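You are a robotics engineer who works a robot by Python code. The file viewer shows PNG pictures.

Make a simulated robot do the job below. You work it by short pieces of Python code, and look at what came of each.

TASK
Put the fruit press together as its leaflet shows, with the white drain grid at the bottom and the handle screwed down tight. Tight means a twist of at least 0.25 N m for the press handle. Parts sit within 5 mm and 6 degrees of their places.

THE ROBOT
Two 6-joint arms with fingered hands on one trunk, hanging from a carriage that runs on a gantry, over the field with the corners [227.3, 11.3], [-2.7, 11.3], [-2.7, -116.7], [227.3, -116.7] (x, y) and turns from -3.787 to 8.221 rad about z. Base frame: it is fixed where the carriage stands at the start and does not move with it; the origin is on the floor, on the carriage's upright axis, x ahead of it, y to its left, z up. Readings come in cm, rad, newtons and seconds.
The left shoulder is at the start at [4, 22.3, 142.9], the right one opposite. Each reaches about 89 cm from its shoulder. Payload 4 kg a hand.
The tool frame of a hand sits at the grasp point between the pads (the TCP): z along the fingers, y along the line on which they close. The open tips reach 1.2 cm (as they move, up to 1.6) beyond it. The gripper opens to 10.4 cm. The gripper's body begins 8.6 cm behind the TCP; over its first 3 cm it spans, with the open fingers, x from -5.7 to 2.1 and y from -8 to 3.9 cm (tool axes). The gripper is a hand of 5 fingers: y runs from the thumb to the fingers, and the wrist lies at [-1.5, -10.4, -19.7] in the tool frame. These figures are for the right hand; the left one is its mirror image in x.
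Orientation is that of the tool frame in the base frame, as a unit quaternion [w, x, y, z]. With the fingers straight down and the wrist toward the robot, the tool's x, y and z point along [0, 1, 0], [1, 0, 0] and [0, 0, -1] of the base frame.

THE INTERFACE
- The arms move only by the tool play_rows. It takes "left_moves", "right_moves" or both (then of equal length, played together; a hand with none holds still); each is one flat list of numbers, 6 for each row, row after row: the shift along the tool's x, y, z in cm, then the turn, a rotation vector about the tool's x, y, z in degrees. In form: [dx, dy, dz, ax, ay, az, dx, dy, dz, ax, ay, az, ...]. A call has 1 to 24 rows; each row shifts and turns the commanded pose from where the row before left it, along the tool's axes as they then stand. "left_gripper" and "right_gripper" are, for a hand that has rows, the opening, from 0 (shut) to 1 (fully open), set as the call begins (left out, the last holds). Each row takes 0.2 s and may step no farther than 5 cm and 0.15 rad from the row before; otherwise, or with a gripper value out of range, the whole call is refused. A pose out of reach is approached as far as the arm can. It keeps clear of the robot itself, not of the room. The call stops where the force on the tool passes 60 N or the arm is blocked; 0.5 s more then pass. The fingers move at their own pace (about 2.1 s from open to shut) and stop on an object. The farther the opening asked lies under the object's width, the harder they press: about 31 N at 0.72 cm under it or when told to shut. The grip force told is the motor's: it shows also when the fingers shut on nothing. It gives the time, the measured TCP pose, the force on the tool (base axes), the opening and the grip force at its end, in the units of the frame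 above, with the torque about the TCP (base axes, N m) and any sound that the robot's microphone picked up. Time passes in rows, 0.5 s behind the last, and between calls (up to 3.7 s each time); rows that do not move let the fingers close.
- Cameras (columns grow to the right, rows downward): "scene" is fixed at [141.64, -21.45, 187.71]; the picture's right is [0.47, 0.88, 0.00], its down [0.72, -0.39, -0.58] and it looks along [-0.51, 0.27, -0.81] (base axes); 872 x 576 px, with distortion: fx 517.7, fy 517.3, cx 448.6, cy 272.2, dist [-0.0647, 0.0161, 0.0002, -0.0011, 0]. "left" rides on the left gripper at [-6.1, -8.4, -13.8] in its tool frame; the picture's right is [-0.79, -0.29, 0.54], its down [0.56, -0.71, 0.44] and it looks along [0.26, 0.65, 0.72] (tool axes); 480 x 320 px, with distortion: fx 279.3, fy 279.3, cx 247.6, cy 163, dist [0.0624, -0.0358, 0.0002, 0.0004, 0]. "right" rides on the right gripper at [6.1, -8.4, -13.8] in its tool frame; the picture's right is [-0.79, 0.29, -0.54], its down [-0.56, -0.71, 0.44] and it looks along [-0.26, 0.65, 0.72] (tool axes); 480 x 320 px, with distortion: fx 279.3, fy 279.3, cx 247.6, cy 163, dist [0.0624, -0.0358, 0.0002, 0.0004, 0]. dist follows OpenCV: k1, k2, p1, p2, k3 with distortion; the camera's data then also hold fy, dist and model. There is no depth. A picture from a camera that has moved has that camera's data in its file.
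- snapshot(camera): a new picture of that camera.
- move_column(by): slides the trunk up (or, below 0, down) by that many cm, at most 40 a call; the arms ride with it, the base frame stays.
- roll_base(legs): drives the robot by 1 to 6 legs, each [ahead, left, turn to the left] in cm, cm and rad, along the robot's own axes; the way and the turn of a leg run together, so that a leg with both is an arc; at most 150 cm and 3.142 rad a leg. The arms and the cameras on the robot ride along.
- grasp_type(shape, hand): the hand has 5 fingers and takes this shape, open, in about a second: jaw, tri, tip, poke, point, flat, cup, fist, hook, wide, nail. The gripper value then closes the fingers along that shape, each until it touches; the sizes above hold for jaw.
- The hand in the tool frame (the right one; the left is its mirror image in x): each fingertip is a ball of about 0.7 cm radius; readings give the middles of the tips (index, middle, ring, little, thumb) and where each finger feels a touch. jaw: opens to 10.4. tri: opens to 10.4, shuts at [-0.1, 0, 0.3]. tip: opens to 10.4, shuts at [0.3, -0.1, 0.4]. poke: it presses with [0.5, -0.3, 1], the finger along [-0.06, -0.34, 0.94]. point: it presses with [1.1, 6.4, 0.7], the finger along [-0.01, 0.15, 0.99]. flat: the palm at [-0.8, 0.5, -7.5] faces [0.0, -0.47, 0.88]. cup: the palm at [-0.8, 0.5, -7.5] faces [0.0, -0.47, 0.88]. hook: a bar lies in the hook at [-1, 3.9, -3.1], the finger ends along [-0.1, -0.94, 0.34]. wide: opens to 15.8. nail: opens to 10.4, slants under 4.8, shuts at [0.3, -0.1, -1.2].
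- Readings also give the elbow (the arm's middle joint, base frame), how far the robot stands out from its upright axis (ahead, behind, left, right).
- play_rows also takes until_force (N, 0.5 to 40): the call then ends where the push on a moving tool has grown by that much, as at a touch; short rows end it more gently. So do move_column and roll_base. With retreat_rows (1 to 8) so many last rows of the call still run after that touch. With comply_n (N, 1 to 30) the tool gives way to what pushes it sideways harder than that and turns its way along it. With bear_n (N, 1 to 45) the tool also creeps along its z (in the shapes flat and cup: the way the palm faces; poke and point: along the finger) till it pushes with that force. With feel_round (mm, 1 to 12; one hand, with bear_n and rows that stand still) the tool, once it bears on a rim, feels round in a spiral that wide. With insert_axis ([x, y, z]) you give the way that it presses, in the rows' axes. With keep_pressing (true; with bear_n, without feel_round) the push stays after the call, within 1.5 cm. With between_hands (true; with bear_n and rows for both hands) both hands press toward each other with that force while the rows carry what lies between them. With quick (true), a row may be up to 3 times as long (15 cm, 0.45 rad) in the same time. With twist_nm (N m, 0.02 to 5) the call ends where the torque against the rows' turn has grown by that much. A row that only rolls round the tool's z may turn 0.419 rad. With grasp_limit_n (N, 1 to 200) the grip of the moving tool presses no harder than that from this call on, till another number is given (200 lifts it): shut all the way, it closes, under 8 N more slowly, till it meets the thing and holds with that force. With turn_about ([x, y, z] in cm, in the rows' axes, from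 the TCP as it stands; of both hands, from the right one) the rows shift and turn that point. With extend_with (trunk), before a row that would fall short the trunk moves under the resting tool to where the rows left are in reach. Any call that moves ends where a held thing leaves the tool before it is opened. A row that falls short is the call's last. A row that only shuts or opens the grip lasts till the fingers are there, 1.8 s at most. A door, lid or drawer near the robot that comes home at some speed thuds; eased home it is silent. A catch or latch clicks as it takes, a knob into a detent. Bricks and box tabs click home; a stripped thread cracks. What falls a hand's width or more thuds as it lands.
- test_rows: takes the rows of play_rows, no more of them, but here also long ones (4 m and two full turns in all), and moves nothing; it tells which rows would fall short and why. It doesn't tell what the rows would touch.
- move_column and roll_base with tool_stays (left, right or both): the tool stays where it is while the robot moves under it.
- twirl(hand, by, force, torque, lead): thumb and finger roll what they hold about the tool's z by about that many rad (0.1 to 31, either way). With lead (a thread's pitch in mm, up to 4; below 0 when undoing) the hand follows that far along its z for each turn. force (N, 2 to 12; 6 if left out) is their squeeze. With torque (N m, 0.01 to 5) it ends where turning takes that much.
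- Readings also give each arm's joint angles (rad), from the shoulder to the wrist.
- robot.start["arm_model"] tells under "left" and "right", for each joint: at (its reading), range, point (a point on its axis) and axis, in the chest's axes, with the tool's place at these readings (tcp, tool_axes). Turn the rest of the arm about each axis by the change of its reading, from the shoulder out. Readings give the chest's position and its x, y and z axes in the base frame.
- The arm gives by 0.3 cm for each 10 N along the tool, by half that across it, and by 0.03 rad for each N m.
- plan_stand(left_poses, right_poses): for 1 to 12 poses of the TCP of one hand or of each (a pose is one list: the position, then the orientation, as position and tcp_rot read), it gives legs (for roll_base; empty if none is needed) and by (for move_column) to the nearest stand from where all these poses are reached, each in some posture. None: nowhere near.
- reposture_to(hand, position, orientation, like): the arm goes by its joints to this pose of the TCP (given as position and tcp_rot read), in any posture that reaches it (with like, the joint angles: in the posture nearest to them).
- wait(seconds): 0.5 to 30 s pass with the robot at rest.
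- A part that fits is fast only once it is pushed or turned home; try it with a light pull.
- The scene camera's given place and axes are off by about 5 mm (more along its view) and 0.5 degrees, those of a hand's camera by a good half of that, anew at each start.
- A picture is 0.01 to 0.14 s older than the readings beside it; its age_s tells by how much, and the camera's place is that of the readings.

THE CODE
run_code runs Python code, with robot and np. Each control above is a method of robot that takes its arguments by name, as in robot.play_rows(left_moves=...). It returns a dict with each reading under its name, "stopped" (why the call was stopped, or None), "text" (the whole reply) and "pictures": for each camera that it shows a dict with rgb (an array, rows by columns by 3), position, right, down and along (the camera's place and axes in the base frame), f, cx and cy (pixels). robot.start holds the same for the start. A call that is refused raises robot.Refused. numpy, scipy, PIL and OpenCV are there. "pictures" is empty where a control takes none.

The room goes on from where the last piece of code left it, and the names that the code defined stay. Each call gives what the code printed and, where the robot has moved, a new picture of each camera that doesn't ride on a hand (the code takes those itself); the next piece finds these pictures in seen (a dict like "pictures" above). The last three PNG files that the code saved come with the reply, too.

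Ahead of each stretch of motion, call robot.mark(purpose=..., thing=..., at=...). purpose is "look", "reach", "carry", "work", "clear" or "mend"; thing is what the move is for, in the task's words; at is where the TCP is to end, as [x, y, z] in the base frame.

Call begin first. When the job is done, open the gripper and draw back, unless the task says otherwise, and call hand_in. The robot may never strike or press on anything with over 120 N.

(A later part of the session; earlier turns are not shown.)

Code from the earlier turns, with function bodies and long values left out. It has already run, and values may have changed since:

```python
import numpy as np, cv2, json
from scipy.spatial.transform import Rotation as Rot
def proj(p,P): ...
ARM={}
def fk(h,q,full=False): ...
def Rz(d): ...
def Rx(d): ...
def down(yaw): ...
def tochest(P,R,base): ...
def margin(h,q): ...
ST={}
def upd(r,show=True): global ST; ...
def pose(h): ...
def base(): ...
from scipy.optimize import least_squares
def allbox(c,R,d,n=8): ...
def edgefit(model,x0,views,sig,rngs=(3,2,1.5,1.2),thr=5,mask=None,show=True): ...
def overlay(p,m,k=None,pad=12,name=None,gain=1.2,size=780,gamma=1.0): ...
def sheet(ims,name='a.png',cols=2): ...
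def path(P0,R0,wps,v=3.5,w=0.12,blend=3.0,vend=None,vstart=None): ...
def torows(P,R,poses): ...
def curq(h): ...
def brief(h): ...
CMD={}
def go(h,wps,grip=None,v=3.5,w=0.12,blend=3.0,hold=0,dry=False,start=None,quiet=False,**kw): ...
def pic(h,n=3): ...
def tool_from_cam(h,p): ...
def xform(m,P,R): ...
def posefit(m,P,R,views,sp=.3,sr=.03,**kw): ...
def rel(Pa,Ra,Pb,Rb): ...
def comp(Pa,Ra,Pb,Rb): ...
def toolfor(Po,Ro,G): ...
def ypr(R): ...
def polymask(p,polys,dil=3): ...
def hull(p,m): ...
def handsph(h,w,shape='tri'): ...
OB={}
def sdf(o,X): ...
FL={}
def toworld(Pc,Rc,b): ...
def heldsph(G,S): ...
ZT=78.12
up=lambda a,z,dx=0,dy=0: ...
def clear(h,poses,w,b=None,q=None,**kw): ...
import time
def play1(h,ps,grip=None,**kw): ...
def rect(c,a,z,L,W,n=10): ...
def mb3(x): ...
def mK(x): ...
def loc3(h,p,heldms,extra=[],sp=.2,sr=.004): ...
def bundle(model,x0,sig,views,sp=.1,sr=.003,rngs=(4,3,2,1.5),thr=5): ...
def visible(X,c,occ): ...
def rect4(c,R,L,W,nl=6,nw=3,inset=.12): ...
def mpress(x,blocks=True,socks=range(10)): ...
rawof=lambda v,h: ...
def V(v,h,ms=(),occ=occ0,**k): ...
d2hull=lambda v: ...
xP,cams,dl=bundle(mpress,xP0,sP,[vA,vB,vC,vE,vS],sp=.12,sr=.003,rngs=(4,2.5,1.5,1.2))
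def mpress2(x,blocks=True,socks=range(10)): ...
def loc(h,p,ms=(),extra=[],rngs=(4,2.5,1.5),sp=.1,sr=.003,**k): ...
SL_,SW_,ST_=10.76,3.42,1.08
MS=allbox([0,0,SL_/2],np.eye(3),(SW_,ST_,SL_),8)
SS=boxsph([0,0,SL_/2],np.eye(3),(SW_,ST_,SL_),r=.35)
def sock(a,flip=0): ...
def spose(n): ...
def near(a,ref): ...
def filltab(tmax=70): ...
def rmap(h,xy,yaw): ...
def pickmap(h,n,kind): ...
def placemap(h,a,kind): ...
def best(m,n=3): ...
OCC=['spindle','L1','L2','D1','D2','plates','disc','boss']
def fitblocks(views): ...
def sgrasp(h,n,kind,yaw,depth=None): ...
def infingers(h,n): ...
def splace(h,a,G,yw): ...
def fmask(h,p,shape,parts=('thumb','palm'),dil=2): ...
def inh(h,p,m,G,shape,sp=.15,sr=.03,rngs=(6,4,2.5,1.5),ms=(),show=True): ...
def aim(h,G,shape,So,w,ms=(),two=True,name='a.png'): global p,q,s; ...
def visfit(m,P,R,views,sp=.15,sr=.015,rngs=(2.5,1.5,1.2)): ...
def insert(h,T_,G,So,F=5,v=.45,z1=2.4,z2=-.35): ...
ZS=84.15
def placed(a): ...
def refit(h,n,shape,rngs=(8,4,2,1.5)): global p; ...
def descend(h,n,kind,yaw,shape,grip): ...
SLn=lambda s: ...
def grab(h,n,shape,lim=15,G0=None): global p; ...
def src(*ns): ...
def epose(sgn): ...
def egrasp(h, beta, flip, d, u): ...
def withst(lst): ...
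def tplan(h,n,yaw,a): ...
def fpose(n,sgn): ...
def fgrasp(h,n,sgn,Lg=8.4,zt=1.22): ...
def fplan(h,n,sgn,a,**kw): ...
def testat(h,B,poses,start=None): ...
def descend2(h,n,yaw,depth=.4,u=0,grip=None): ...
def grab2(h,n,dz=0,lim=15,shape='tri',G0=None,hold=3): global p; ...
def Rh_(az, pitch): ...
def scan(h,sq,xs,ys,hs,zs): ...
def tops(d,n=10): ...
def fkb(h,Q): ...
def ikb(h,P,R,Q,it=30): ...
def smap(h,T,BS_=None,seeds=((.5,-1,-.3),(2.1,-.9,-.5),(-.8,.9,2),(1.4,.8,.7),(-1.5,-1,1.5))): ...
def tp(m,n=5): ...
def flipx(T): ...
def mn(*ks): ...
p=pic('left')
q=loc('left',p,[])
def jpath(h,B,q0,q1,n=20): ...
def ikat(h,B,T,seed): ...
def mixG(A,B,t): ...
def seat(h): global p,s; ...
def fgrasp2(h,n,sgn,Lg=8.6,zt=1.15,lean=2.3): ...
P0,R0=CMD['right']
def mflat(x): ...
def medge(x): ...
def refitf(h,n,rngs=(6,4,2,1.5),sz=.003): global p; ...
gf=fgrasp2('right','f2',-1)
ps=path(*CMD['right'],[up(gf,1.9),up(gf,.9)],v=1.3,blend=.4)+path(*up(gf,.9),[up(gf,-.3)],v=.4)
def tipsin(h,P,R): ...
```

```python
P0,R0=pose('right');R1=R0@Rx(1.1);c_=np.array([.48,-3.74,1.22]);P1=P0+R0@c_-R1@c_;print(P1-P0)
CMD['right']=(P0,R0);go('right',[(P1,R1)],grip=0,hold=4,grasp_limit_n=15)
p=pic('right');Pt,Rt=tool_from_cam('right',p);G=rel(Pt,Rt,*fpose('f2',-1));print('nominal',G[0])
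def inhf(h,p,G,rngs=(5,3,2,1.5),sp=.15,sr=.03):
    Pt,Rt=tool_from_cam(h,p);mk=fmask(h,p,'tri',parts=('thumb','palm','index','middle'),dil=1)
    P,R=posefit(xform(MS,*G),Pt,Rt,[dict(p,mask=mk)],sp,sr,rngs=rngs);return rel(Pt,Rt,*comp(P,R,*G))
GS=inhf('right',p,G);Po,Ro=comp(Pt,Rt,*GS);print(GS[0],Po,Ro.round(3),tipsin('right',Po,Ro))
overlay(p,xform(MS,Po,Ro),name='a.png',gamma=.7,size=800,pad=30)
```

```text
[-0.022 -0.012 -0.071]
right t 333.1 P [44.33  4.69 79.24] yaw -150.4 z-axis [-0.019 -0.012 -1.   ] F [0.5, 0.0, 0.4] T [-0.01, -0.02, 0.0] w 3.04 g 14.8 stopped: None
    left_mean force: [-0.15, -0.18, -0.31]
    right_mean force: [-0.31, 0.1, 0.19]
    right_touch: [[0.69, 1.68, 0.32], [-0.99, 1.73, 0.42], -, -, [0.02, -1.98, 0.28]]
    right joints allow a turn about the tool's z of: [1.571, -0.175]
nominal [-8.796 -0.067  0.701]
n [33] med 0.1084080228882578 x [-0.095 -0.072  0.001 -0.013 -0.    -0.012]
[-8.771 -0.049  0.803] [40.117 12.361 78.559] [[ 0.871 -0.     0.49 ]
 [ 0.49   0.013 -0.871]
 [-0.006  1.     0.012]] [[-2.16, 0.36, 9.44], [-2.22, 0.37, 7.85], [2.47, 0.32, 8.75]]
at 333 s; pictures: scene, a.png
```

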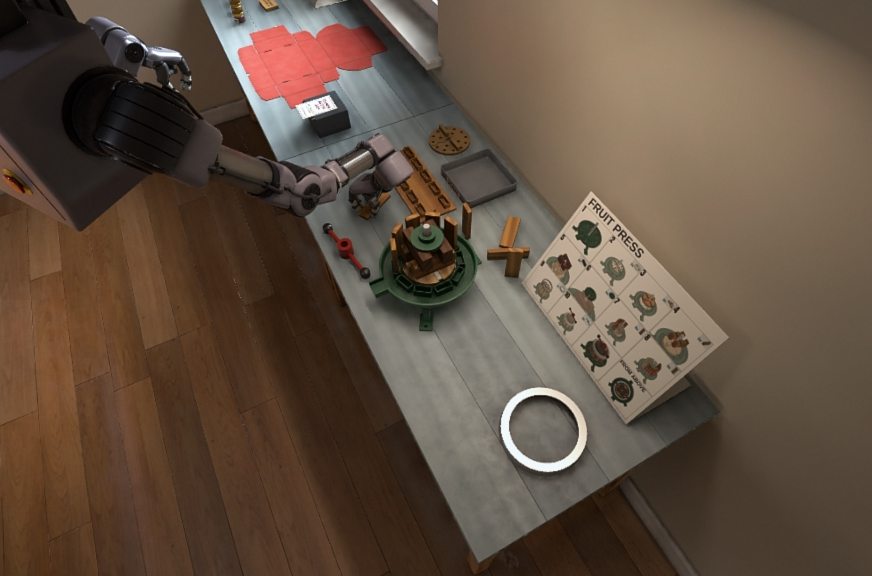

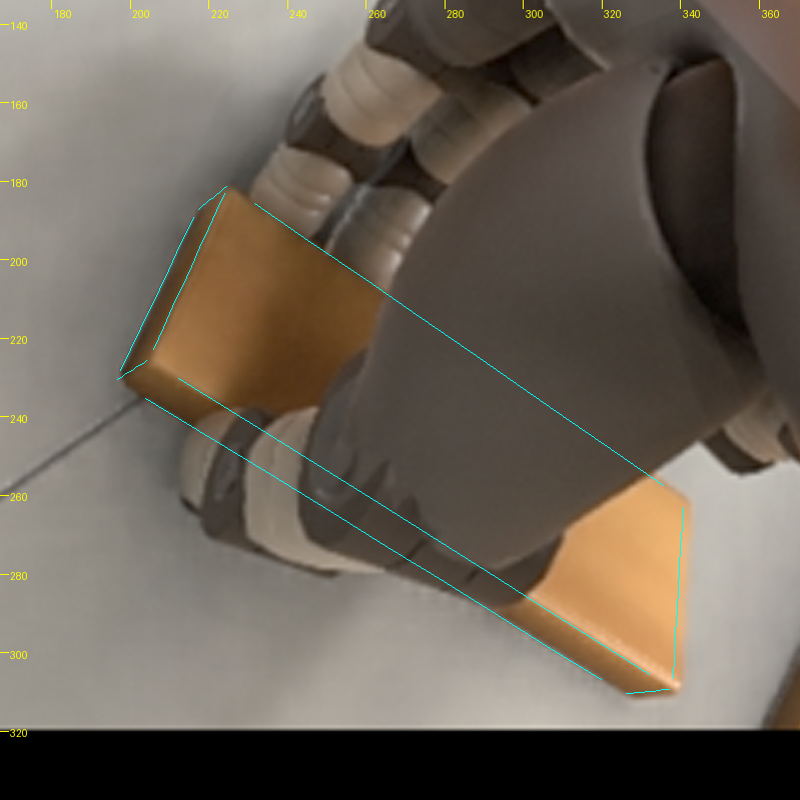

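```python
from scipy.interpolate import CubicSpline,PchipInterpolator
def posik(h,P,q):
    q=np.array(q,float)
    for k in range(30):
        p_,r_,pts,axs=fk(h,q,True);e=P-p_
        if np.abs(e).max()<1e-3:break
        J=np.cross(axs,p_-pts).T[:,:3];d=np.linalg.solve(J.T@J+1e-2*np.eye(3),J.T@e);q[:3]+=d*min(1,.3/np.abs(d).max())
    return q
def wristpath(h,A,Bp,qa,qb,via,n=300,ease=1):
    b=base();pts=np.array([A[0]]+list(via)+[Bp[0]],float);u=np.r_[0,np.cumsum(np.linalg.norm(np.diff(pts,axis=0),axis=1))];u/=u[-1]
    cs=CubicSpline(u,pts,bc_type='natural');out=[];Q=[];q_=qa.copy()
    for t_ in np.linspace(0,1,n):
        w_=t_*t_*(3-2*t_)*ease+(1-ease)*t_;q_[3:]=qa[3:]+(qb[3:]-qa[3:])*w_;q_=posik(h,tochest(cs(t_),np.eye(3),b)[0],q_);Q.append(q_.copy());out.append(toworld(*fk(h,q_),b))
    return out,np.array(Q)
So=min((sock(324,f) for f in(0,1)),key=lambda k:toolfor(*k,GS)[1][:,2]@Rz(324)[:,0]);Tp=toolfor(*So,GS);rad=Rz(324)[:,0]
P0,R0=pose('right');A=(P0+[0,0,5],R0);Bp=(Tp[0]+2*rad+[0,0,4.5],Tp[1])
qa=ikat('right',base(),A,curq('right'));qb=ikat('right',base(),Bp,[-.7,.45,1.45,.95,.84,1.26]);print(qa,qb)
dn,Q=wristpath('right',A,Bp,qa,qb,[(46.5,3,92),(54,-2,98),(66,-6,100),(78,-3.5,99)],ease=.5)
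print(Q[::30].round(2),min(margin('right',x) for x in Q))
print(clear('right',dn[::6],3.1,extra=heldsph(GS,SS),skip=('f2','s3'),top=6))
```

```text
[ 0.415  0.035  1.087  0.702 -1.477 -1.561] [-0.788  0.549  1.706  1.099  0.764  1.094]
[[ 0.42  0.03  1.09  0.7  -1.48 -1.56]
 [ 0.11  0.06  1.63  0.73 -1.33 -1.39]
 [-0.1   0.12  1.92  0.76 -1.14 -1.16]
 [-0.31  0.22  2.12  0.8  -0.9  -0.87]
 [-0.52  0.39  2.23  0.85 -0.63 -0.56]
 [-0.72  0.66  2.28  0.9  -0.35 -0.23]
 [-0.95  1.21  2.26  0.95 -0.07  0.1 ]
 [-1.08  1.08  2.19  1.    0.19  0.42]
 [-1.17  1.08  2.07  1.04  0.43  0.7 ]
 [-1.07  0.87  1.9   1.07  0.63  0.93]] -0.024713154601620824
[(1.63, 'k252', 'held', 30), (2.21, 'k216', 'held', 30), (3.09, 'sockets', 'held', 49), (3.1, 'rim', 'held', 49), (3.47, 'D1', 'held', 49), (3.8, 'L2', 'held', 49)]
at 333 s; pictures: none, as the robot has not moved
```

```python
from scipy.optimize import minimize
def bez(qa,c1,c2,qb,n):
    t_=np.linspace(0,1,n)[:,None];return (1-t_)**3*qa+3*(1-t_)**2*t_*c1+3*(1-t_)*t_**2*c2+t_**3*qb
def jopt(h,qa,qb,G,w,skip,da,db,c0=2.8,m0=.22,iters=40,b=None):
    b=b or base();S_,N_=handsph(h,w,'tri');S_=np.vstack([S_[::2],heldsph(G,SS)[::3]]) if G is not None else S_[::2];Bz=Rz(b[2]);o0=np.array([b[0],b[1],b[3]]);lim=ARM[h]['lim'].copy();lim[1,0]=-.25
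    obs=[o for n,o in OB.items() if n not in skip]
    def build(x,n=26):
        t_=np.linspace(0,1,n)[:,None];return bez(qa,qa+da*x[0],qb+db*x[1],qb,n)+16*t_**2*(1-t_)**2*(x[2:8]+(t_-.5)*2*x[8:14])
    def res(x):
        Q=build(x);P,R,pts,_=fkb(h,Q);P=P@Bz.T+o0;R=Bz@R;X=(np.einsum('nij,kj->nki',R,S_[:,:3])+P[:,None]).reshape(-1,3)
        d=np.min([sdf(o,X) for o in obs],0).reshape(len(Q),-1)-S_[:,3];d=d.min(1)
        mg=np.minimum(Q-lim[:,0],lim[:,1]-Q).min(1)
        return np.r_[3*np.maximum(c0-d[1:-1],0),40*np.maximum(m0-mg,0),.25*np.diff(P,axis=0).ravel(),4*np.diff(Q,axis=0).ravel(),1.5*np.diff(P,2,axis=0).ravel()]
    s_=least_squares(res,np.r_[1,1,np.zeros(12)],max_nfev=iters,diff_step=None,bounds=(np.r_[.3,.3,-2*np.ones(12)],np.r_[4,4,2*np.ones(12)]));Q=build(s_.x,300)
    return [toworld(*fk(h,q_),b) for q_ in Q],Q
da=ikat('right',base(),up(A,10),qa)-qa;db=ikat('right',base(),(Bp[0]+5*rad+[0,0,1.5],Bp[1]),qb)-qb
t=time.time();dn,Q=jopt('right',qa,qb,GS,3.1,('f2','s3'),da,db,iters=25);print(time.time()-t)
print(np.c_[Q[::25],[p_[0] for p_ in dn[::25]]].round(2),min(margin('right',x) for x in Q))
print(clear('right',dn[::6],3.1,extra=heldsph(GS,SS),skip=('f2','s3'),top=6))
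```

```text
6.485180616378784
[[ 0.42  0.03  1.09  0.7  -1.48 -1.56 44.33  4.69 84.24]
 [ 0.37  0.05  1.21  0.71 -1.47 -1.43 44.3   5.44 86.16]
 [ 0.27  0.07  1.33  0.74 -1.32 -1.19 44.74  5.77 86.09]
 [ 0.11  0.1   1.48  0.78 -1.08 -0.88 45.66  4.84 85.6 ]
 [-0.09  0.12  1.63  0.83 -0.8  -0.52 47.49  2.71 86.09]
 [-0.31  0.15  1.78  0.9  -0.5  -0.14 50.75  0.07 88.2 ]
 [-0.53  0.18  1.91  0.96 -0.21  0.22 55.59 -2.26 91.43]
 [-0.71  0.23  1.99  1.02  0.06  0.55 61.52 -3.79 94.57]
 [-0.83  0.3   2.01  1.07  0.3   0.8  67.71 -4.32 96.63]
 [-0.89  0.38  1.97  1.1   0.5   0.98 73.43 -3.62 97.44]
 [-0.89  0.46  1.87  1.11  0.66  1.07 78.15 -1.48 97.53]
 [-0.84  0.53  1.76  1.11  0.75  1.1  81.29  1.58 97.53]] 0.2543943245628125
[(2.61, 'k252', 'middle', 35), (2.74, 'handle', 'held', 25), (2.74, 'spout', 'held', 35), (2.88, 'sockets', 'held', 49), (2.89, 'rim', 'held', 40), (2.92, 'k216', 'palm', 25)]
at 333 s; pictures: none, as the robot has not moved
```

```python
A=(P0+[0,0,7],R0);qa=ikat('right',base(),A,curq('right'));da=ikat('right',base(),up(A,8),qa)-qa
Bp=(Tp[0]+2.5*rad+[0,0,5.5],Tp[1]);qb=ikat('right',base(),Bp,qb);db=ikat('right',base(),(Bp[0]+5*rad+[0,0,2.5],Bp[1]),qb)-qb
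dn,Q=jopt('right',qa,qb,GS,3.1,('f2','s3'),da,db,c0=4.8,m0=.18,iters=25)
print(np.c_[Q[::30],[p_[0] for p_ in dn[::30]]].round(2),min(margin('right',x) for x in Q))
def rowsof(P0,R0,dense,v=3.2,w=.12):
    Pd=np.array([P0]+[d[0] for d in dense]);rot=Rot.from_matrix([R0]+[d[1] for d in dense])
    c=np.r_[0,np.cumsum(np.maximum(np.linalg.norm(np.diff(Pd,axis=0),axis=1)/v,(rot[1:]*rot[:-1].inv()).magnitude()/w)+1e-9)];T=c[-1];n=int(np.ceil(T))
    while True:
        sp=np.ones(n);sp[:3]=[.3,.55,.8];sp[-3:]=[.75,.5,.25]
        if sp.sum()>=T:break
        n+=1
    ii=np.minimum(np.searchsorted(c,np.cumsum(sp)/sp.sum()*T-1e-9),len(c)-1);ii[-1]=len(c)-1
    return [(Pd[i],rot[i].as_matrix()) for i in ii]
Ef=(Tp[0]+[0,0,2.9],Tp[1])
dense=path(P0,R0,[A],v=.05)+dn+path(*Bp,[(Tp[0]+.4*rad+[0,0,3.9],Tp[1]),Ef],v=.05,blend=.6)
ps=rowsof(P0,R0,dense);print(len(ps))
print(clear('right',ps[3:],3.1,extra=heldsph(GS,SS),skip=('f2','s3'),top=6))
print(robot.test_rows(right_moves=torows(P0,R0,ps[1::2]+[ps[-1],Tp]))['text'][:300])
print(robot.test_rows(right_moves=torows(P0,R0,ps[6:30]))['text'][:300])
```

```text
[[ 0.4   0.04  1.18  0.7  -1.53 -1.51 44.33  4.69 86.24]
 [ 0.4   0.02  1.23  0.77 -1.45 -1.38 40.2   5.46 88.82]
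 [ 0.4  -0.01  1.26  0.93 -1.14 -1.06 32.58  7.67 93.2 ]
 [ 0.35 -0.01  1.28  1.13 -0.66 -0.58 29.   12.6  98.12]
 [ 0.23  0.03  1.31  1.32 -0.11 -0.03 35.99 19.31 99.35]
 [ 0.05  0.11  1.36  1.46  0.41  0.51 53.1  21.53 96.  ]
 [-0.18  0.23  1.43  1.51  0.8   0.94 71.81 16.69 94.02]
 [-0.43  0.36  1.53  1.48  1.01  1.18 84.06 10.33 96.26]
 [-0.65  0.48  1.63  1.37  1.03  1.23 87.53  6.51 99.29]
 [-0.8   0.57  1.72  1.23  0.9   1.14 85.04  4.19 99.62]] 0.31565724669434514
51
[(-4.22, 'k252', 'wrist', 33), (-4.16, 'k216', 'wrist', 31), (-3.27, 'L1', 'palm', 32), (-3.09, 'L2', 'palm', 33), (-3.08, 'D1', 'palm', 33), (-2.95, 'D2', 'palm', 30)]
Traceback (most recent call last):
  File "code242", line 18, in <module>
    print(robot.test_rows(right_moves=torows(P0,R0,ps[1::2]+[ps[-1],Tp]))['text'][:300])
          ~~~~~~~~~~~~~~~^^^^^^^^^^^^^^^^^^^^^^^^^^^^^^^^^^^^^^^^^^^^^^^^
Refused: moves must be a list of 6 to 144 entries
at 333 s; pictures: none, as the robot has not moved
```

```python
A=(P0+[0,0,6],R0);qa=ikat('right',base(),A,curq('right'))
Bp=(Tp[0]+2.2*rad+[0,0,5.0],Tp[1]);qb=ikat('right',base(),Bp,qb)
def wpath2(h,A,Bp,qa,qb,via,prog,n=300):
    b=base();pts=np.array([A[0]]+list(via)+[Bp[0]],float);u=np.r_[0,np.cumsum(np.linalg.norm(np.diff(pts,axis=0),axis=1))];u/=u[-1]
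    cs=CubicSpline(u,pts,bc_type='natural');W=PchipInterpolator(u,[0]+list(prog)+[1]);out=[];Q=[];q_=qa.copy()
    for t_ in np.linspace(0,1,n):
        q_[3:]=qa[3:]+(qb[3:]-qa[3:])*W(t_);q_=posik(h,tochest(cs(t_),np.eye(3),b)[0],q_);Q.append(q_.copy());out.append(toworld(*fk(h,q_),b))
    return out,np.array(Q)
dn,Q=wpath2('right',A,Bp,qa,qb,[(45.3,4.3,89.5),(50,1.5,93.5),(58,-2,97),(68,-4.3,99),(77,-2.5,99)],[.17,.45,.72,.9,.98])
print(np.c_[Q[::30],[p_[0] for p_ in dn[::30]]].round(2),min(margin('right',x) for x in Q))
dense=path(P0,R0,[A],v=.05)+dn+path(*Bp,[(Tp[0]+.4*rad+[0,0,3.9],Tp[1]),Ef],v=.05,blend=.6)
ps=rowsof(P0,R0,dense);print(len(ps))
print(clear('right',ps[5:],3.1,extra=heldsph(GS,SS),skip=('f2','s3'),top=8))
print(robot.test_rows(right_moves=torows(P0,R0,ps[1::2]+[ps[-1],Tp]))['text'][:300])
print(robot.test_rows(right_moves=torows(P0,R0,ps[6:30]))['text'][:300])
```

```text
[[ 0.4   0.04  1.14  0.7  -1.51 -1.54 44.33  4.69 85.24]
 [ 0.02  0.09  1.7   0.78 -1.08 -1.04 45.49  4.19 89.86]
 [-0.26  0.15  1.89  0.87 -0.61 -0.51 48.76  2.21 92.81]
 [-0.46  0.16  1.97  0.94 -0.23 -0.08 52.78  0.09 94.9 ]
 [-0.6   0.09  2.    1.    0.07  0.27 56.9  -1.6  96.62]
 [-0.69 -0.    2.01  1.04  0.3   0.54 61.26 -3.06 97.92]
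 [-0.75 -0.04  2.01  1.07  0.48  0.75 65.93 -4.09 98.78]
 [-0.8   0.06  1.99  1.1   0.61  0.9  70.9  -4.3  99.17]
 [-0.85  0.25  1.94  1.12  0.71  1.   75.67 -3.22 99.11]
 [-0.86  0.45  1.85  1.12  0.75  1.06 79.35 -0.38 98.63]] 0.2882881495237689
40
[(1.0, 'plates', 'held', 34), (1.1, 'sockets', 'held', 34), (1.15, 'D1', 'held', 34), (1.32, 'L2', 'held', 34), (2.65, 'bowl2', 'held', 34), (2.85, 'bowl', 'held', 34), (3.14, 'leg330', 'held', 34), (3.36, 'rim', 'held', 34)]
every row is in reach
right fingertips at the last pose, as now bent (base frame): [[81.3, 6.7, 93.7], [81.3, 6.7, 92.0], [84.5, 0.7, 90.4], [84.8, 0.1, 88.8], [78.6, 3.0, 92.9]]
every row is in reach
right fingertips at the last pose, as now bent (base frame): [[64.5, -1.7, 98.8], [64.4, -1.9, 97.1], [67.2, -8.2, 95.9], [67.4, -9.0, 94.4], [61.6, -5.4, 98.6]]
at 333 s; pictures: scene
```

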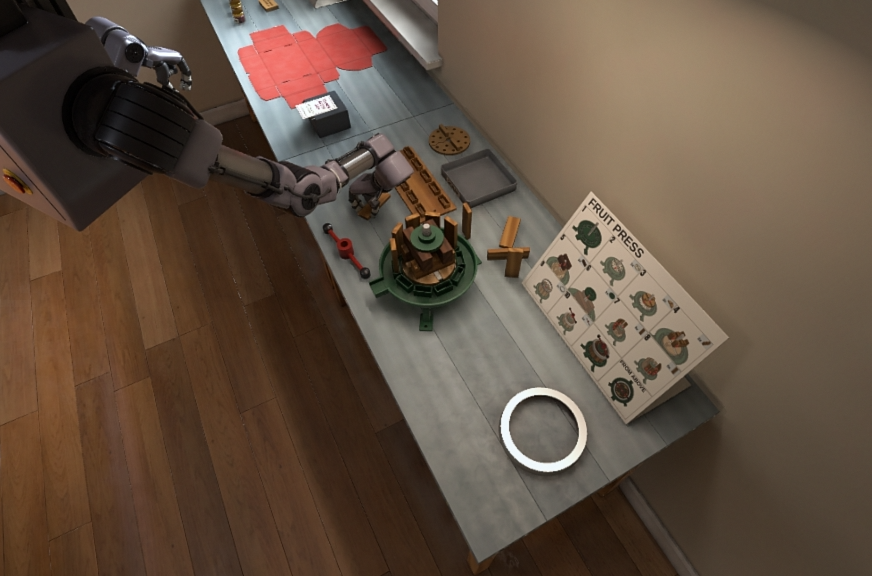

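```python
tail=path(*Bp,[(Tp[0]+.9*rad+[0,0,3.9],Tp[1])],v=.05)
for k in range(10,120,3):
    seg2=rowsof(*dn[k],dn[k+1:]+tail,v=3.6,w=.135)
    if len(seg2)<=24:break
seg1=rowsof(P0,R0,path(P0,R0,[A],v=.05)+dn[:k+1],v=2.2,w=.12);print(k,Q[k],len(seg1),len(seg2))
robot.mark(purpose='carry',thing='flat stave 6 (right half)',at=[float(x) for x in Tp[0]])
CMD['right']=(P0,R0);OB.pop('f2',None);r=play1('right',seg1)
p=pic('right');G2=inhf('right',p,GS);Pt,Rt=tool_from_cam('right',p);print(GS[0],G2[0],Rot.from_matrix(G2[1]@GS[1].T).as_rotvec(degrees=True))
overlay(p,xform(MS,*comp(Pt,Rt,*G2)),name='a.png',gamma=.7,size=800,pad=30);print(curq('right'))
```

```text
55 [-0.217  0.145  1.869  0.855 -0.684 -0.592] 17 24
right t 337.0 P [48.    2.51 92.38] yaw 143.3 z-axis [-0.487  0.108 -0.867] F [-0.6, 0.3, -0.2] T [-0.02, 0.02, -0.01] w 2.95 g 14.6 stopped: None
    right_touch: [[0.75, 1.71, 0.42], [-1.03, 1.71, 0.35], -, -, [0.09, -1.89, 0.31]]
    right joints allow a turn about the tool's z of: [0.698, -2.269]
n [35] med 0.23613960514868176 x [-0.464 -0.006  0.     0.292 -0.036 -0.116]
[-8.771 -0.049  0.803] [-8.401  0.619 -1.452] [ -7.958 -16.07   -2.625]
[-0.22   0.143  1.871  0.857 -0.681 -0.6  ]
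at 337 s; pictures: scene, a.png
```

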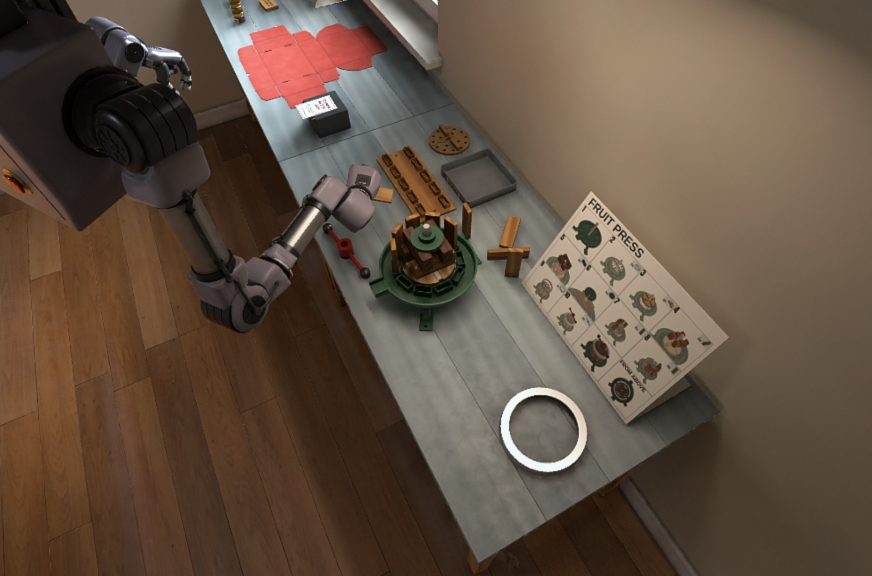

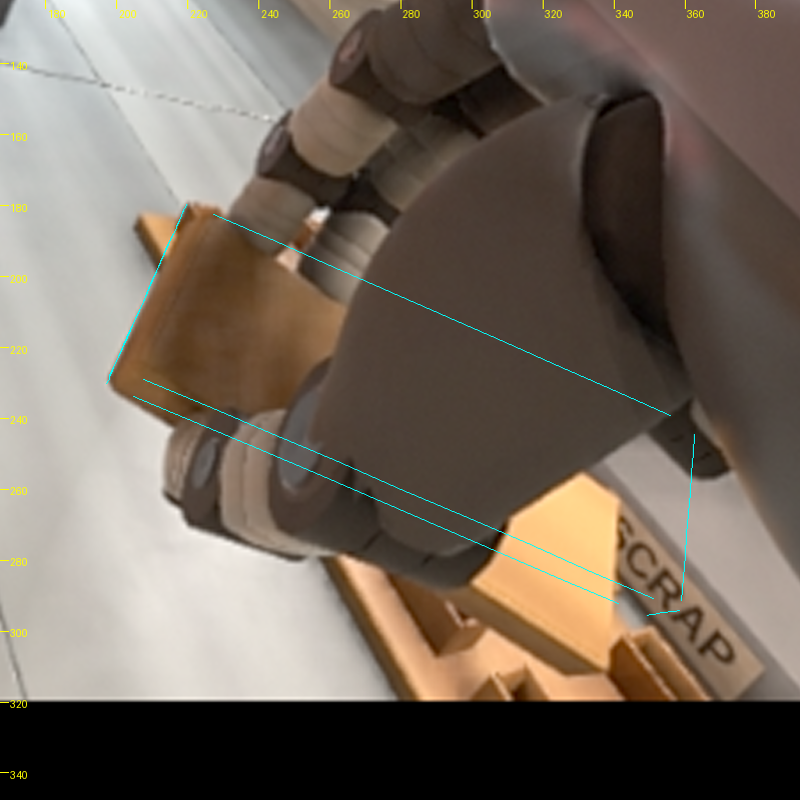

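```python
G2=inhf('right',p,GS,rngs=(2,1.5,1.2),sp=.08,sr=.012);print(G2[0],Rot.from_matrix(G2[1]@GS[1].T).as_rotvec(degrees=True))
rows=torows(*CMD['right'],seg2);print(robot.test_rows(right_moves=rows)['text'][:120])
def playraw(h,ps,grip=None,**kw):
    a={h+'_moves':torows(*(CMD.get(h) or pose(h)),ps)}
    if grip is not None:a[h+'_gripper']=float(grip)
    r=upd(robot.play_rows(**a,**kw),False);CMD[h]=None if r['stopped'] else ps[-1];brief(h);print(curq(h));return r
r=playraw('right',seg2)
p=pic('right');s=pic('scene');Pt,Rt=tool_from_cam('right',p);mm=xform(MS,*comp(Pt,Rt,*GS))+rect4(So[0]+[0,0,xP[6]-ZS],So[1],xP[5],xP[4])
sheet([overlay(p,mm,gamma=.7,size=800,pad=25),overlay(SLn(s),mm,gamma=.7,size=800,pad=14)],'a.png')
```

```text
n [24] med 0.1826334409830197 x [-0.016  0.002  0.017  0.004 -0.005 -0.005]
[-8.767 -0.049  0.728] [ 0.092 -0.444  0.126]
every row is in reach
right fingertips at the last pose, as now bent (base frame): [[81.9, 6.1, 97.6], [81.9, 6.1, 95.9]
right t 342.3 P [80.94  4.21 96.84] yaw 53.1 z-axis [-0.799  0.601 -0.01 ] F [1.2, -0.5, 0.5] T [0.01, -0.01, -0.01] w 2.87 g 14.9 stopped: None
    right_touch: [[0.68, 1.69, 0.35], [-1.02, 1.71, 0.4], -, -, [-0.11, -1.96, 0.29]]
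    right joints allow a turn about the tool's z of: [1.396, -1.571]
[-0.752  0.524  1.691  1.086  0.738  1.084]
at 342 s; pictures: scene, a.png
```

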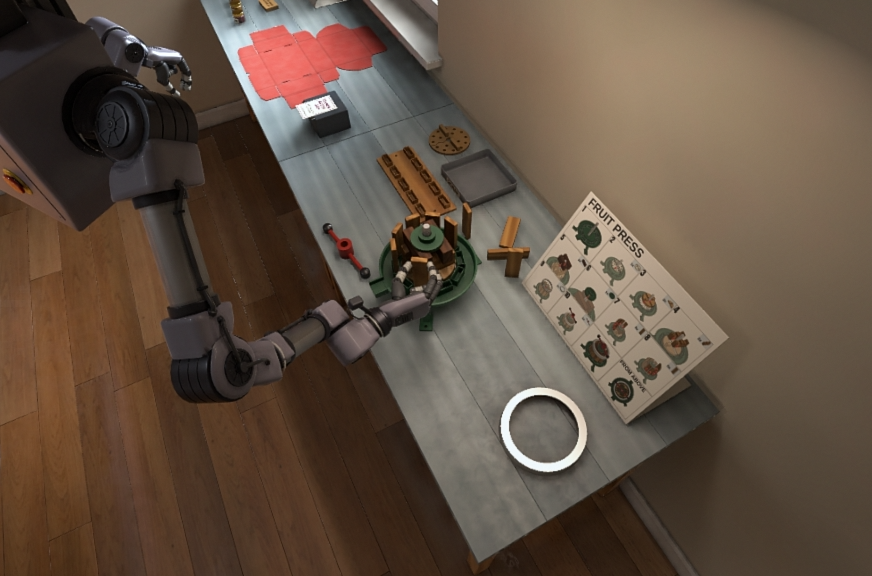

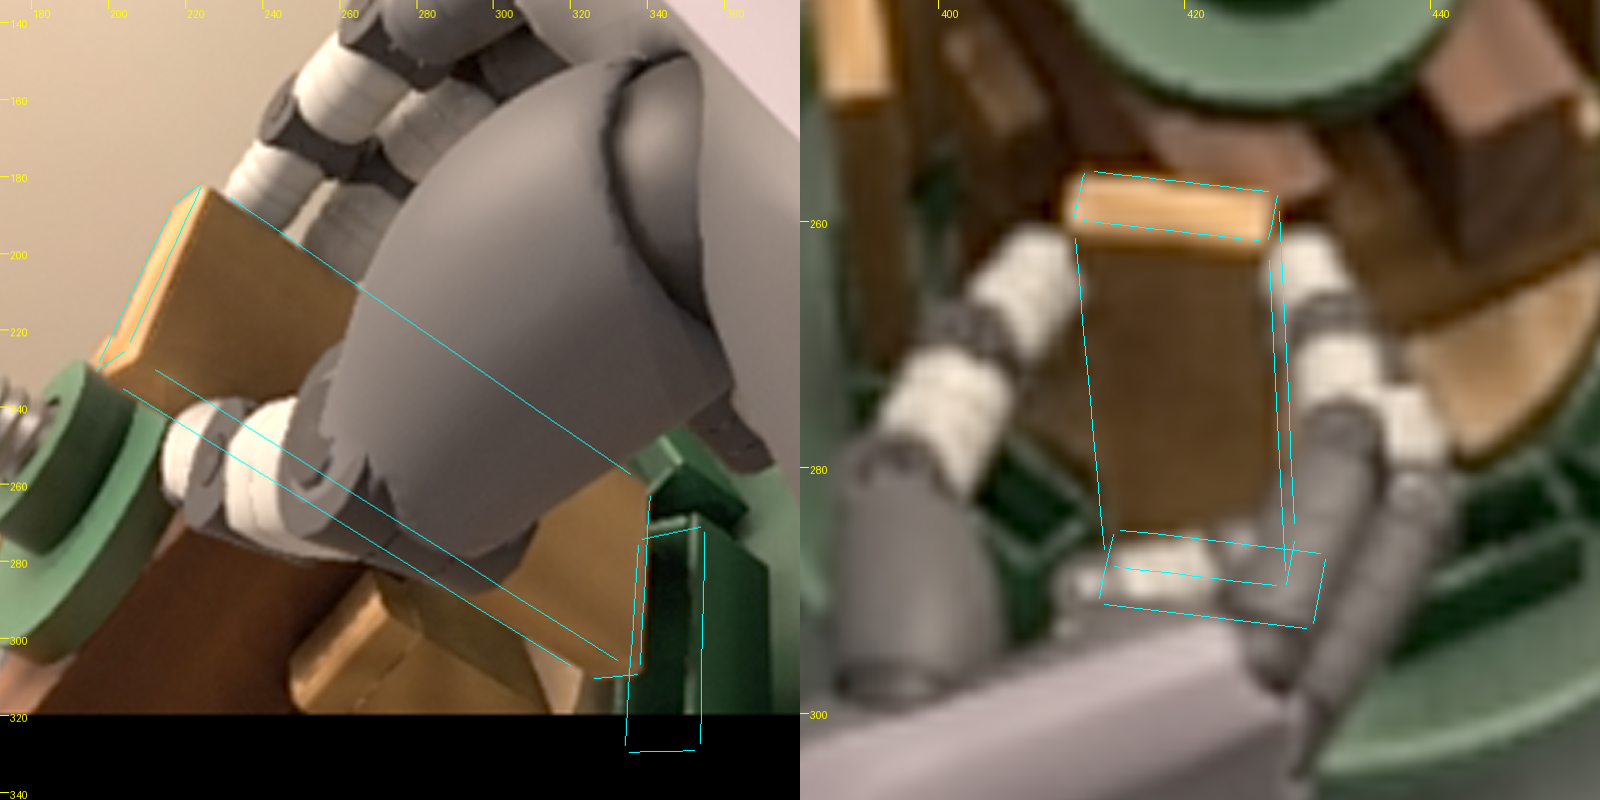

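```python
def aimf(h,G,So,w,name='a.png'):
    global p,s,q
    p=pic(h);s=pic('scene');G=inhf(h,p,G,rngs=(2,1.5,1.2),sp=.08,sr=.012);Pt,Rt=tool_from_cam(h,p);held=xform(MS,*comp(Pt,Rt,*G))
    Po,Ro=comp(Pt,Rt,*G);print('by arm: foot',(So[1].T@(Po-So[0])).round(2),'ypr',ypr(So[1].T@Ro).round(1))
    q=loc(h,p,[held]);Pt,Rt=tool_from_cam(h,q);Po,Ro=comp(Pt,Rt,*G);sl=SLn(s)
    print('one view: foot',(So[1].T@(Po-So[0])).round(2),'ypr',ypr(So[1].T@Ro).round(1))
    S_,N_=handsph(h,w,'tri');X=S_[:,:3]@Rt.T+Pt;u=proj(sl,X);D_=(X-sl['position'])@sl['along'];M=np.zeros(sl['rgb'].shape[:2],np.uint8)
    for uu,r_,d_ in zip(u,S_[:,3],D_):cv2.circle(M,(int(round(uu[0])),int(round(uu[1]))),int(r_*sl['f']/d_+1.5),1,-1)
    Pf,Rf=visfit(MS,Po,Ro,[dict(q,mask=fmask(h,q,'tri',parts=('thumb','palm','index','middle'),dil=1),occ=OCC),dict(sl,mask=M>0,occ=OCC)],rngs=(2,1.5,1.2))
    print('two view: foot',(So[1].T@(Pf-So[0])).round(2),'ypr',ypr(So[1].T@Rf).round(1));Po,Ro=Pf,Rf
    mm=xform(MS,Po,Ro)+rect4(So[0]+[0,0,xP[6]-ZS],So[1],xP[5],xP[4])
    sheet([overlay(q,mm+mpress2(xP)[:0],gamma=.7,size=800,pad=15),overlay(sl,mm,gamma=.7,size=800,pad=8)],name)
    return (Pt,Rt),rel(Pt,Rt,Po,Ro)
T_,G3_=aimf('right',GS,So,2.9);print(G3_[0],So[1][:,1]@rad)
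overlay(q,mpress2(xP),name='b.png',gamma=.7,size=900,pad=5);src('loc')
```

```text
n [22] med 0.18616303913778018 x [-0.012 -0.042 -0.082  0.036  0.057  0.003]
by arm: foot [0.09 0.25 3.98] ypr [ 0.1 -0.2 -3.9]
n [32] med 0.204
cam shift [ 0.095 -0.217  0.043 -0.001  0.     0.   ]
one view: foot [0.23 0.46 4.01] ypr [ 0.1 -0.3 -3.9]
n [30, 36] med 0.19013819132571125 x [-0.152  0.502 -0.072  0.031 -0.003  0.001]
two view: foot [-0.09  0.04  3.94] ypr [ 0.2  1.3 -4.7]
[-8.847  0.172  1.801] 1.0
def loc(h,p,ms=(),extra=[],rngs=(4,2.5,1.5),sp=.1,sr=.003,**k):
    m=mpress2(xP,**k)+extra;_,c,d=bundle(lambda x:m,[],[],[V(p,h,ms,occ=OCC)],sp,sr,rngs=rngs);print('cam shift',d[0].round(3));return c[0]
at 342 s; pictures: a.png, b.png
```

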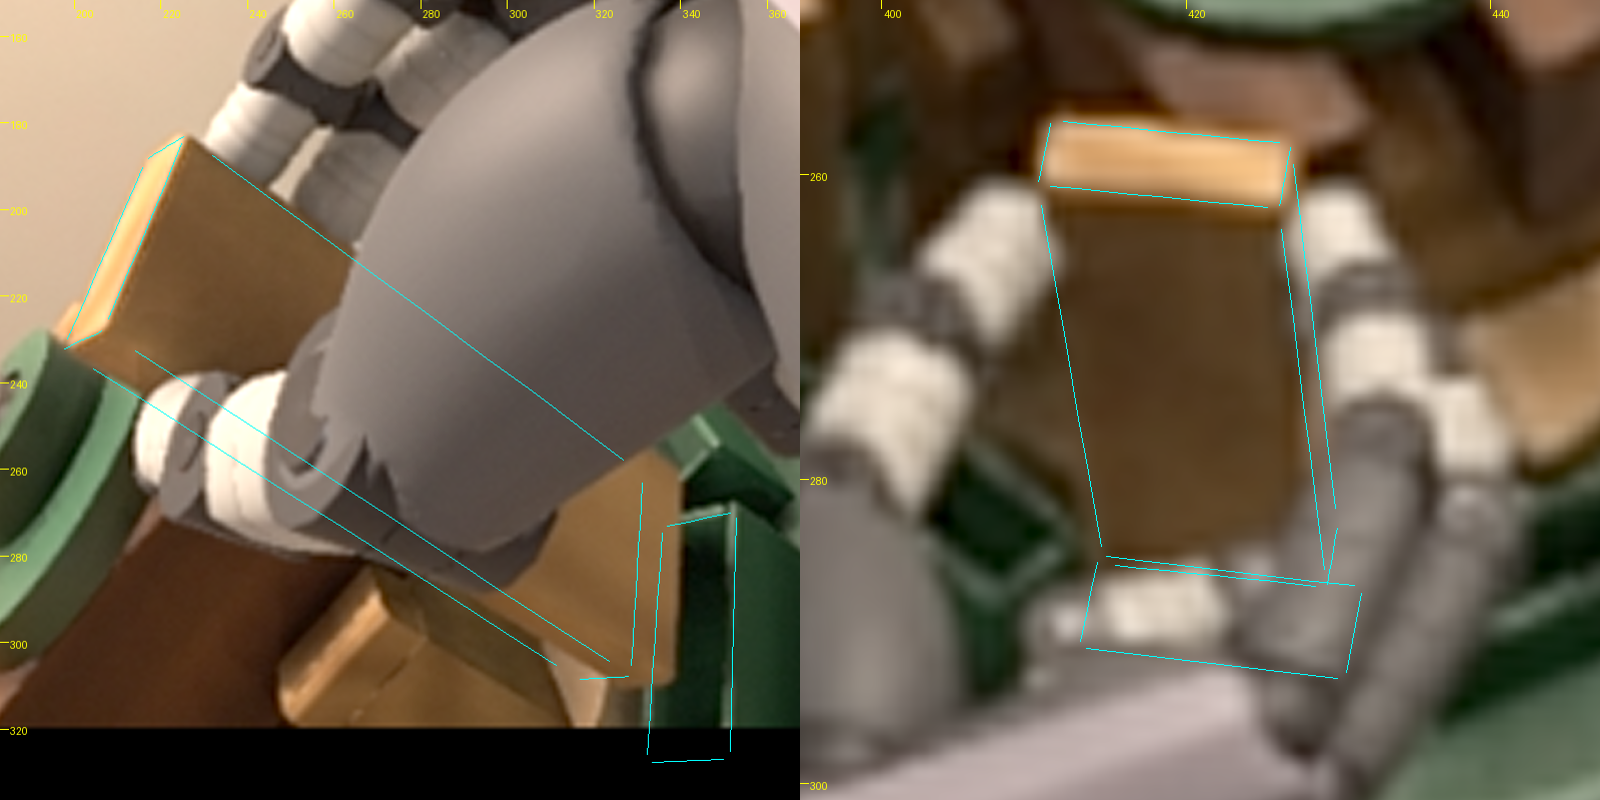

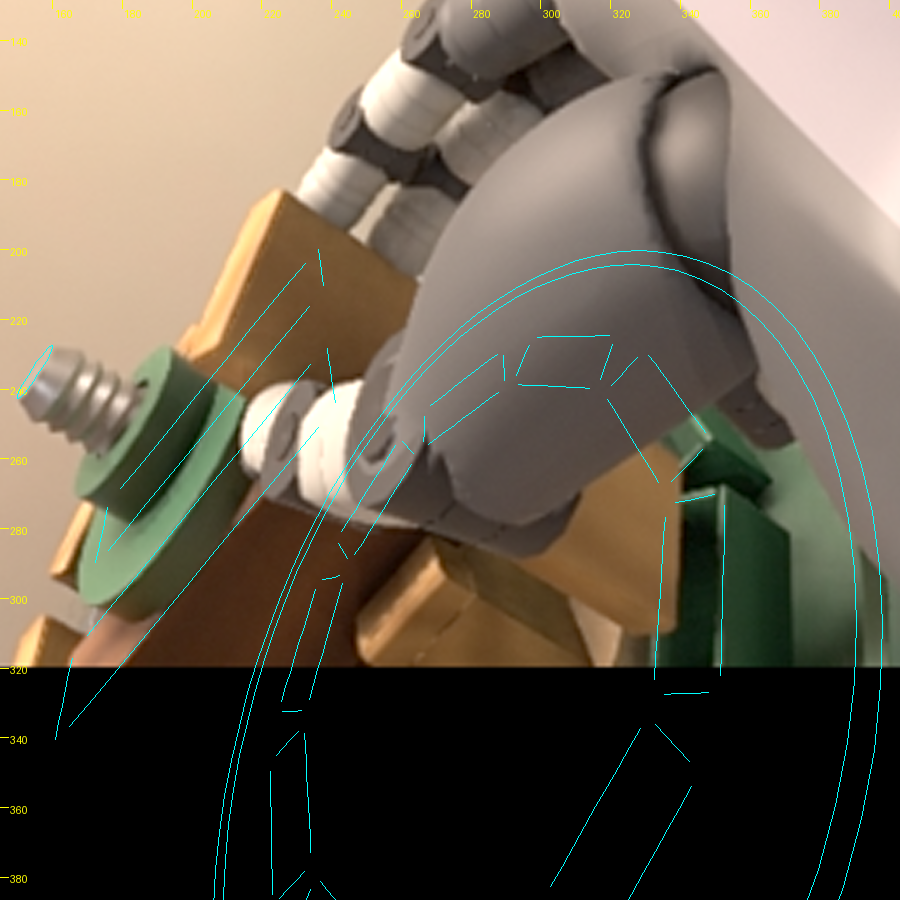

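```python
pThread=q
PM1=np.array([(213,248),(220,238),(245,238),(252,225),(261,222),(268,198),(290,170),(315,150),(360,140),(372,255),(352,255),(345,243),(312,267),(308,280),(297,289),(262,283),(235,280),(220,272),(213,262)])
PM2=np.array([(229,184),(240,160),(260,130),(320,140),(268,203),(262,204)])
def hmaskf(p):
    M=np.zeros(p['rgb'].shape[:2],np.uint8);cv2.fillPoly(M,[PM1.astype(np.int32)],1);M=cv2.dilate(M,np.ones((4,4),np.uint8));cv2.fillPoly(M,[PM2.astype(np.int32)],1);return M>0
def inhf(h,p,G,rngs=(2.5,1.5,1.2),sp=.1,sr=.015):
    Pt,Rt=tool_from_cam(h,p);mk=hmaskf(p) if h=='right' else fmask(h,p,'tri',parts=('thumb','palm','index','middle'),dil=1)
    P,R=posefit(xform(MS,*G),Pt,Rt,[dict(p,mask=mk)],sp,sr,rngs=rngs);return rel(Pt,Rt,*comp(P,R,*G))
def aimf(h,G,So,w,name='a.png'):
    global p,s,q
    p=pic(h);s=pic('scene');G=inhf(h,p,G);Pt,Rt=tool_from_cam(h,p);held=xform(MS,*comp(Pt,Rt,*G))
    Po,Ro=comp(Pt,Rt,*G);print('by arm: foot',(So[1].T@(Po-So[0])).round(2),'ypr',ypr(So[1].T@Ro).round(1))
    mk=hmaskf(p)|polymask(p,[hull(p,held)],1);v_=dict(V(p,h,[],occ=OCC),mask=mk)
    _,c,d=bundle(lambda x:mpress2(xP),[],[],[v_],.1,.003,rngs=(4,2.5,1.5));q=c[0];print('cam shift',d[0].round(3))
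    Pt,Rt=tool_from_cam(h,q);Po,Ro=comp(Pt,Rt,*G);sl=SLn(s)
    print('one view: foot',(So[1].T@(Po-So[0])).round(2),'ypr',ypr(So[1].T@Ro).round(1))
    S_,N_=handsph(h,w,'tri');X=S_[:,:3]@Rt.T+Pt;u=proj(sl,X);D_=(X-sl['position'])@sl['along'];M=np.zeros(sl['rgb'].shape[:2],np.uint8)
    for uu,r_,d_ in zip(u,S_[:,3],D_):cv2.circle(M,(int(round(uu[0])),int(round(uu[1]))),int(r_*sl['f']/d_+1.5),1,-1)
    Pf,Rf=visfit(MS,Po,Ro,[dict(q,mask=hmaskf(q),occ=OCC),dict(sl,mask=M>0,occ=OCC)],rngs=(2,1.5,1.2))
    print('two view: foot',(So[1].T@(Pf-So[0])).round(2),'ypr',ypr(So[1].T@Rf).round(1));Po,Ro=Pf,Rf
    mm=xform(MS,Po,Ro)+rect4(So[0]+[0,0,xP[6]-ZS],So[1],xP[5],xP[4])
    sheet([overlay(q,mm,gamma=.7,size=800,pad=15),overlay(sl,mm,gamma=.7,size=800,pad=8)],name)
    return (Pt,Rt),rel(Pt,Rt,Po,Ro)
T_,G3_=aimf('right',GS,So,2.9);print(G3_[0])
```

```text
n [51] med 0.18813619273696225 x [ 0.133 -0.32  -0.021  0.036  0.012  0.008]
by arm: foot [0.01 0.85 4.  ] ypr [ 0.4  1.3 -1.8]
n [31] med 0.187
cam shift [ 0.027 -0.152  0.019 -0.001  0.001  0.001]
one view: foot [0.14 0.95 4.01] ypr [ 0.4  1.2 -1.8]
n [51, 35] med 0.2415698744653918 x [-0.054  0.108 -0.123 -0.022 -0.012  0.004]
two view: foot [0.09 0.85 3.89] ypr [ 0.7  0.6 -0.5]
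[-8.886  0.013  0.887]
at 342 s; pictures: a.png
```

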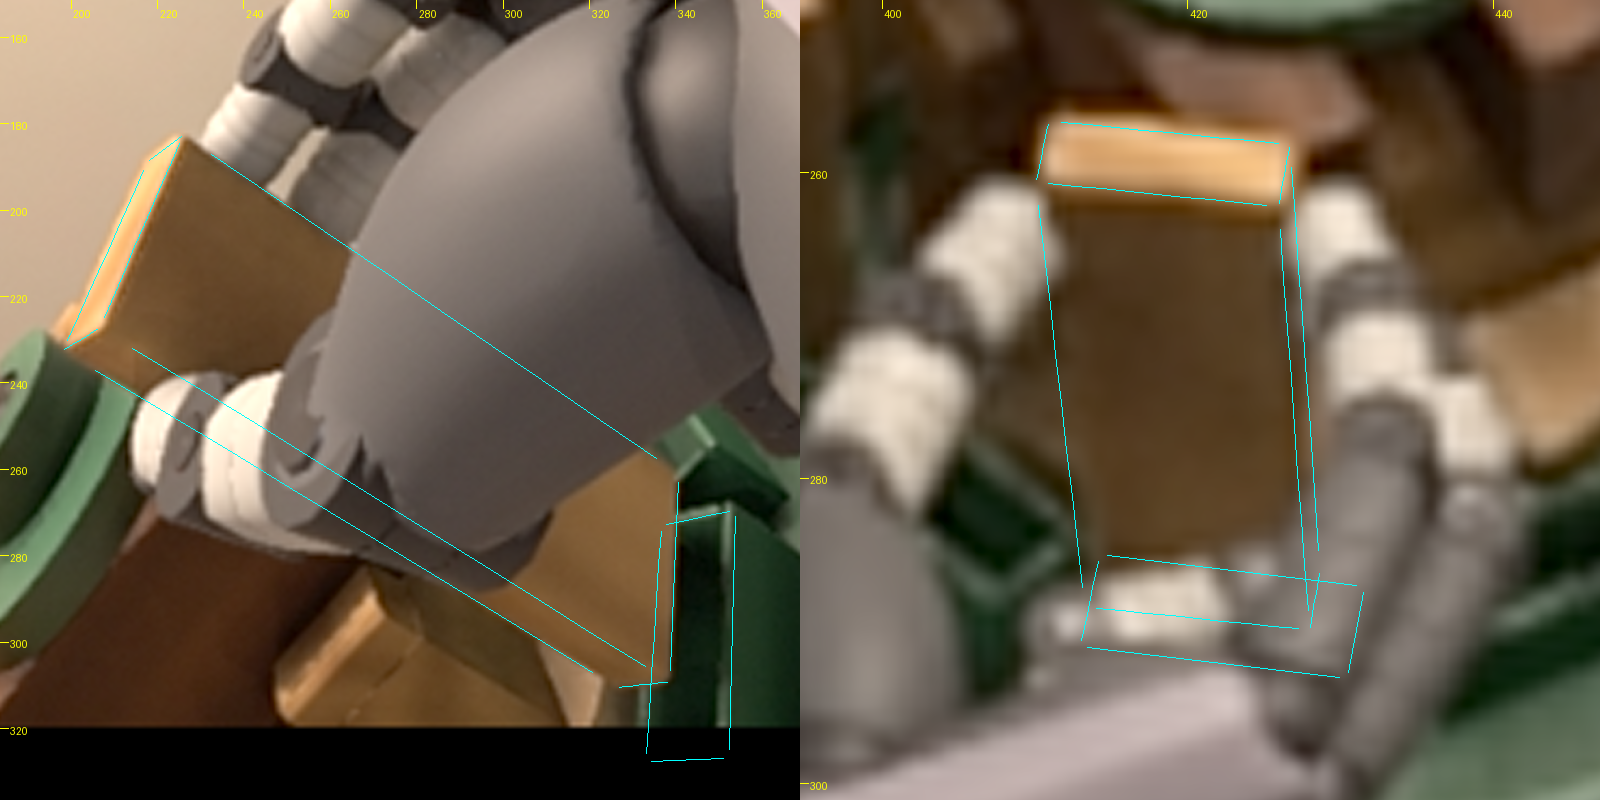

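```python
GS=mixG(GS,G3_,.7)
def insert2(h,T_,G,So,pre,F=5,v=.45,z1=2.3,z2=-.4):
    CMD[h]=T_;z0=pose(h)[0][2];h0=(comp(*T_,*G)[0][2]-ZS)
    m_=toolfor(So[0]+[0,0,pre],So[1],G);a=toolfor(So[0]+[0,0,z1],So[1],G);b=toolfor(So[0]+[0,0,z2],So[1],G)
    ps=path(*T_,[m_,a],v=.6,blend=.25)+path(*a,[b],v=v);r=play1(h,ps,until_force=F);print('foot above floor by arm',round(h0-(z0-pose(h)[0][2]),2));return r
r=insert2('right',T_,GS,So,3.2);seat('right')
```

```text
right t 345.6 P [80.21  4.95 92.97] yaw 52.4 z-axis [-0.792  0.61  -0.016] F [1.0, -0.2, 1.7] T [0.02, 0.01, -0.04] w 2.87 g 15.2 stopped: stopped in row 14 (right hand): the force on the tool changed by as much as was asked; the commanded pose now lies on the row's line, as far along as the tool got
    right_touch: [[0.74, 1.69, 0.38], [-0.96, 1.56, 0.43], -, -, [-0.02, -1.91, 0.33]]
    right joints allow a turn about the tool's z of: [1.396, -1.047]
    stopped in row 14 (right hand): the force on the tool changed by as much as was asked; the commanded pose now lies on the row's line, as far along as the tool got
foot above floor by arm 0.05
at 346 s; pictures: scene, a.png
```

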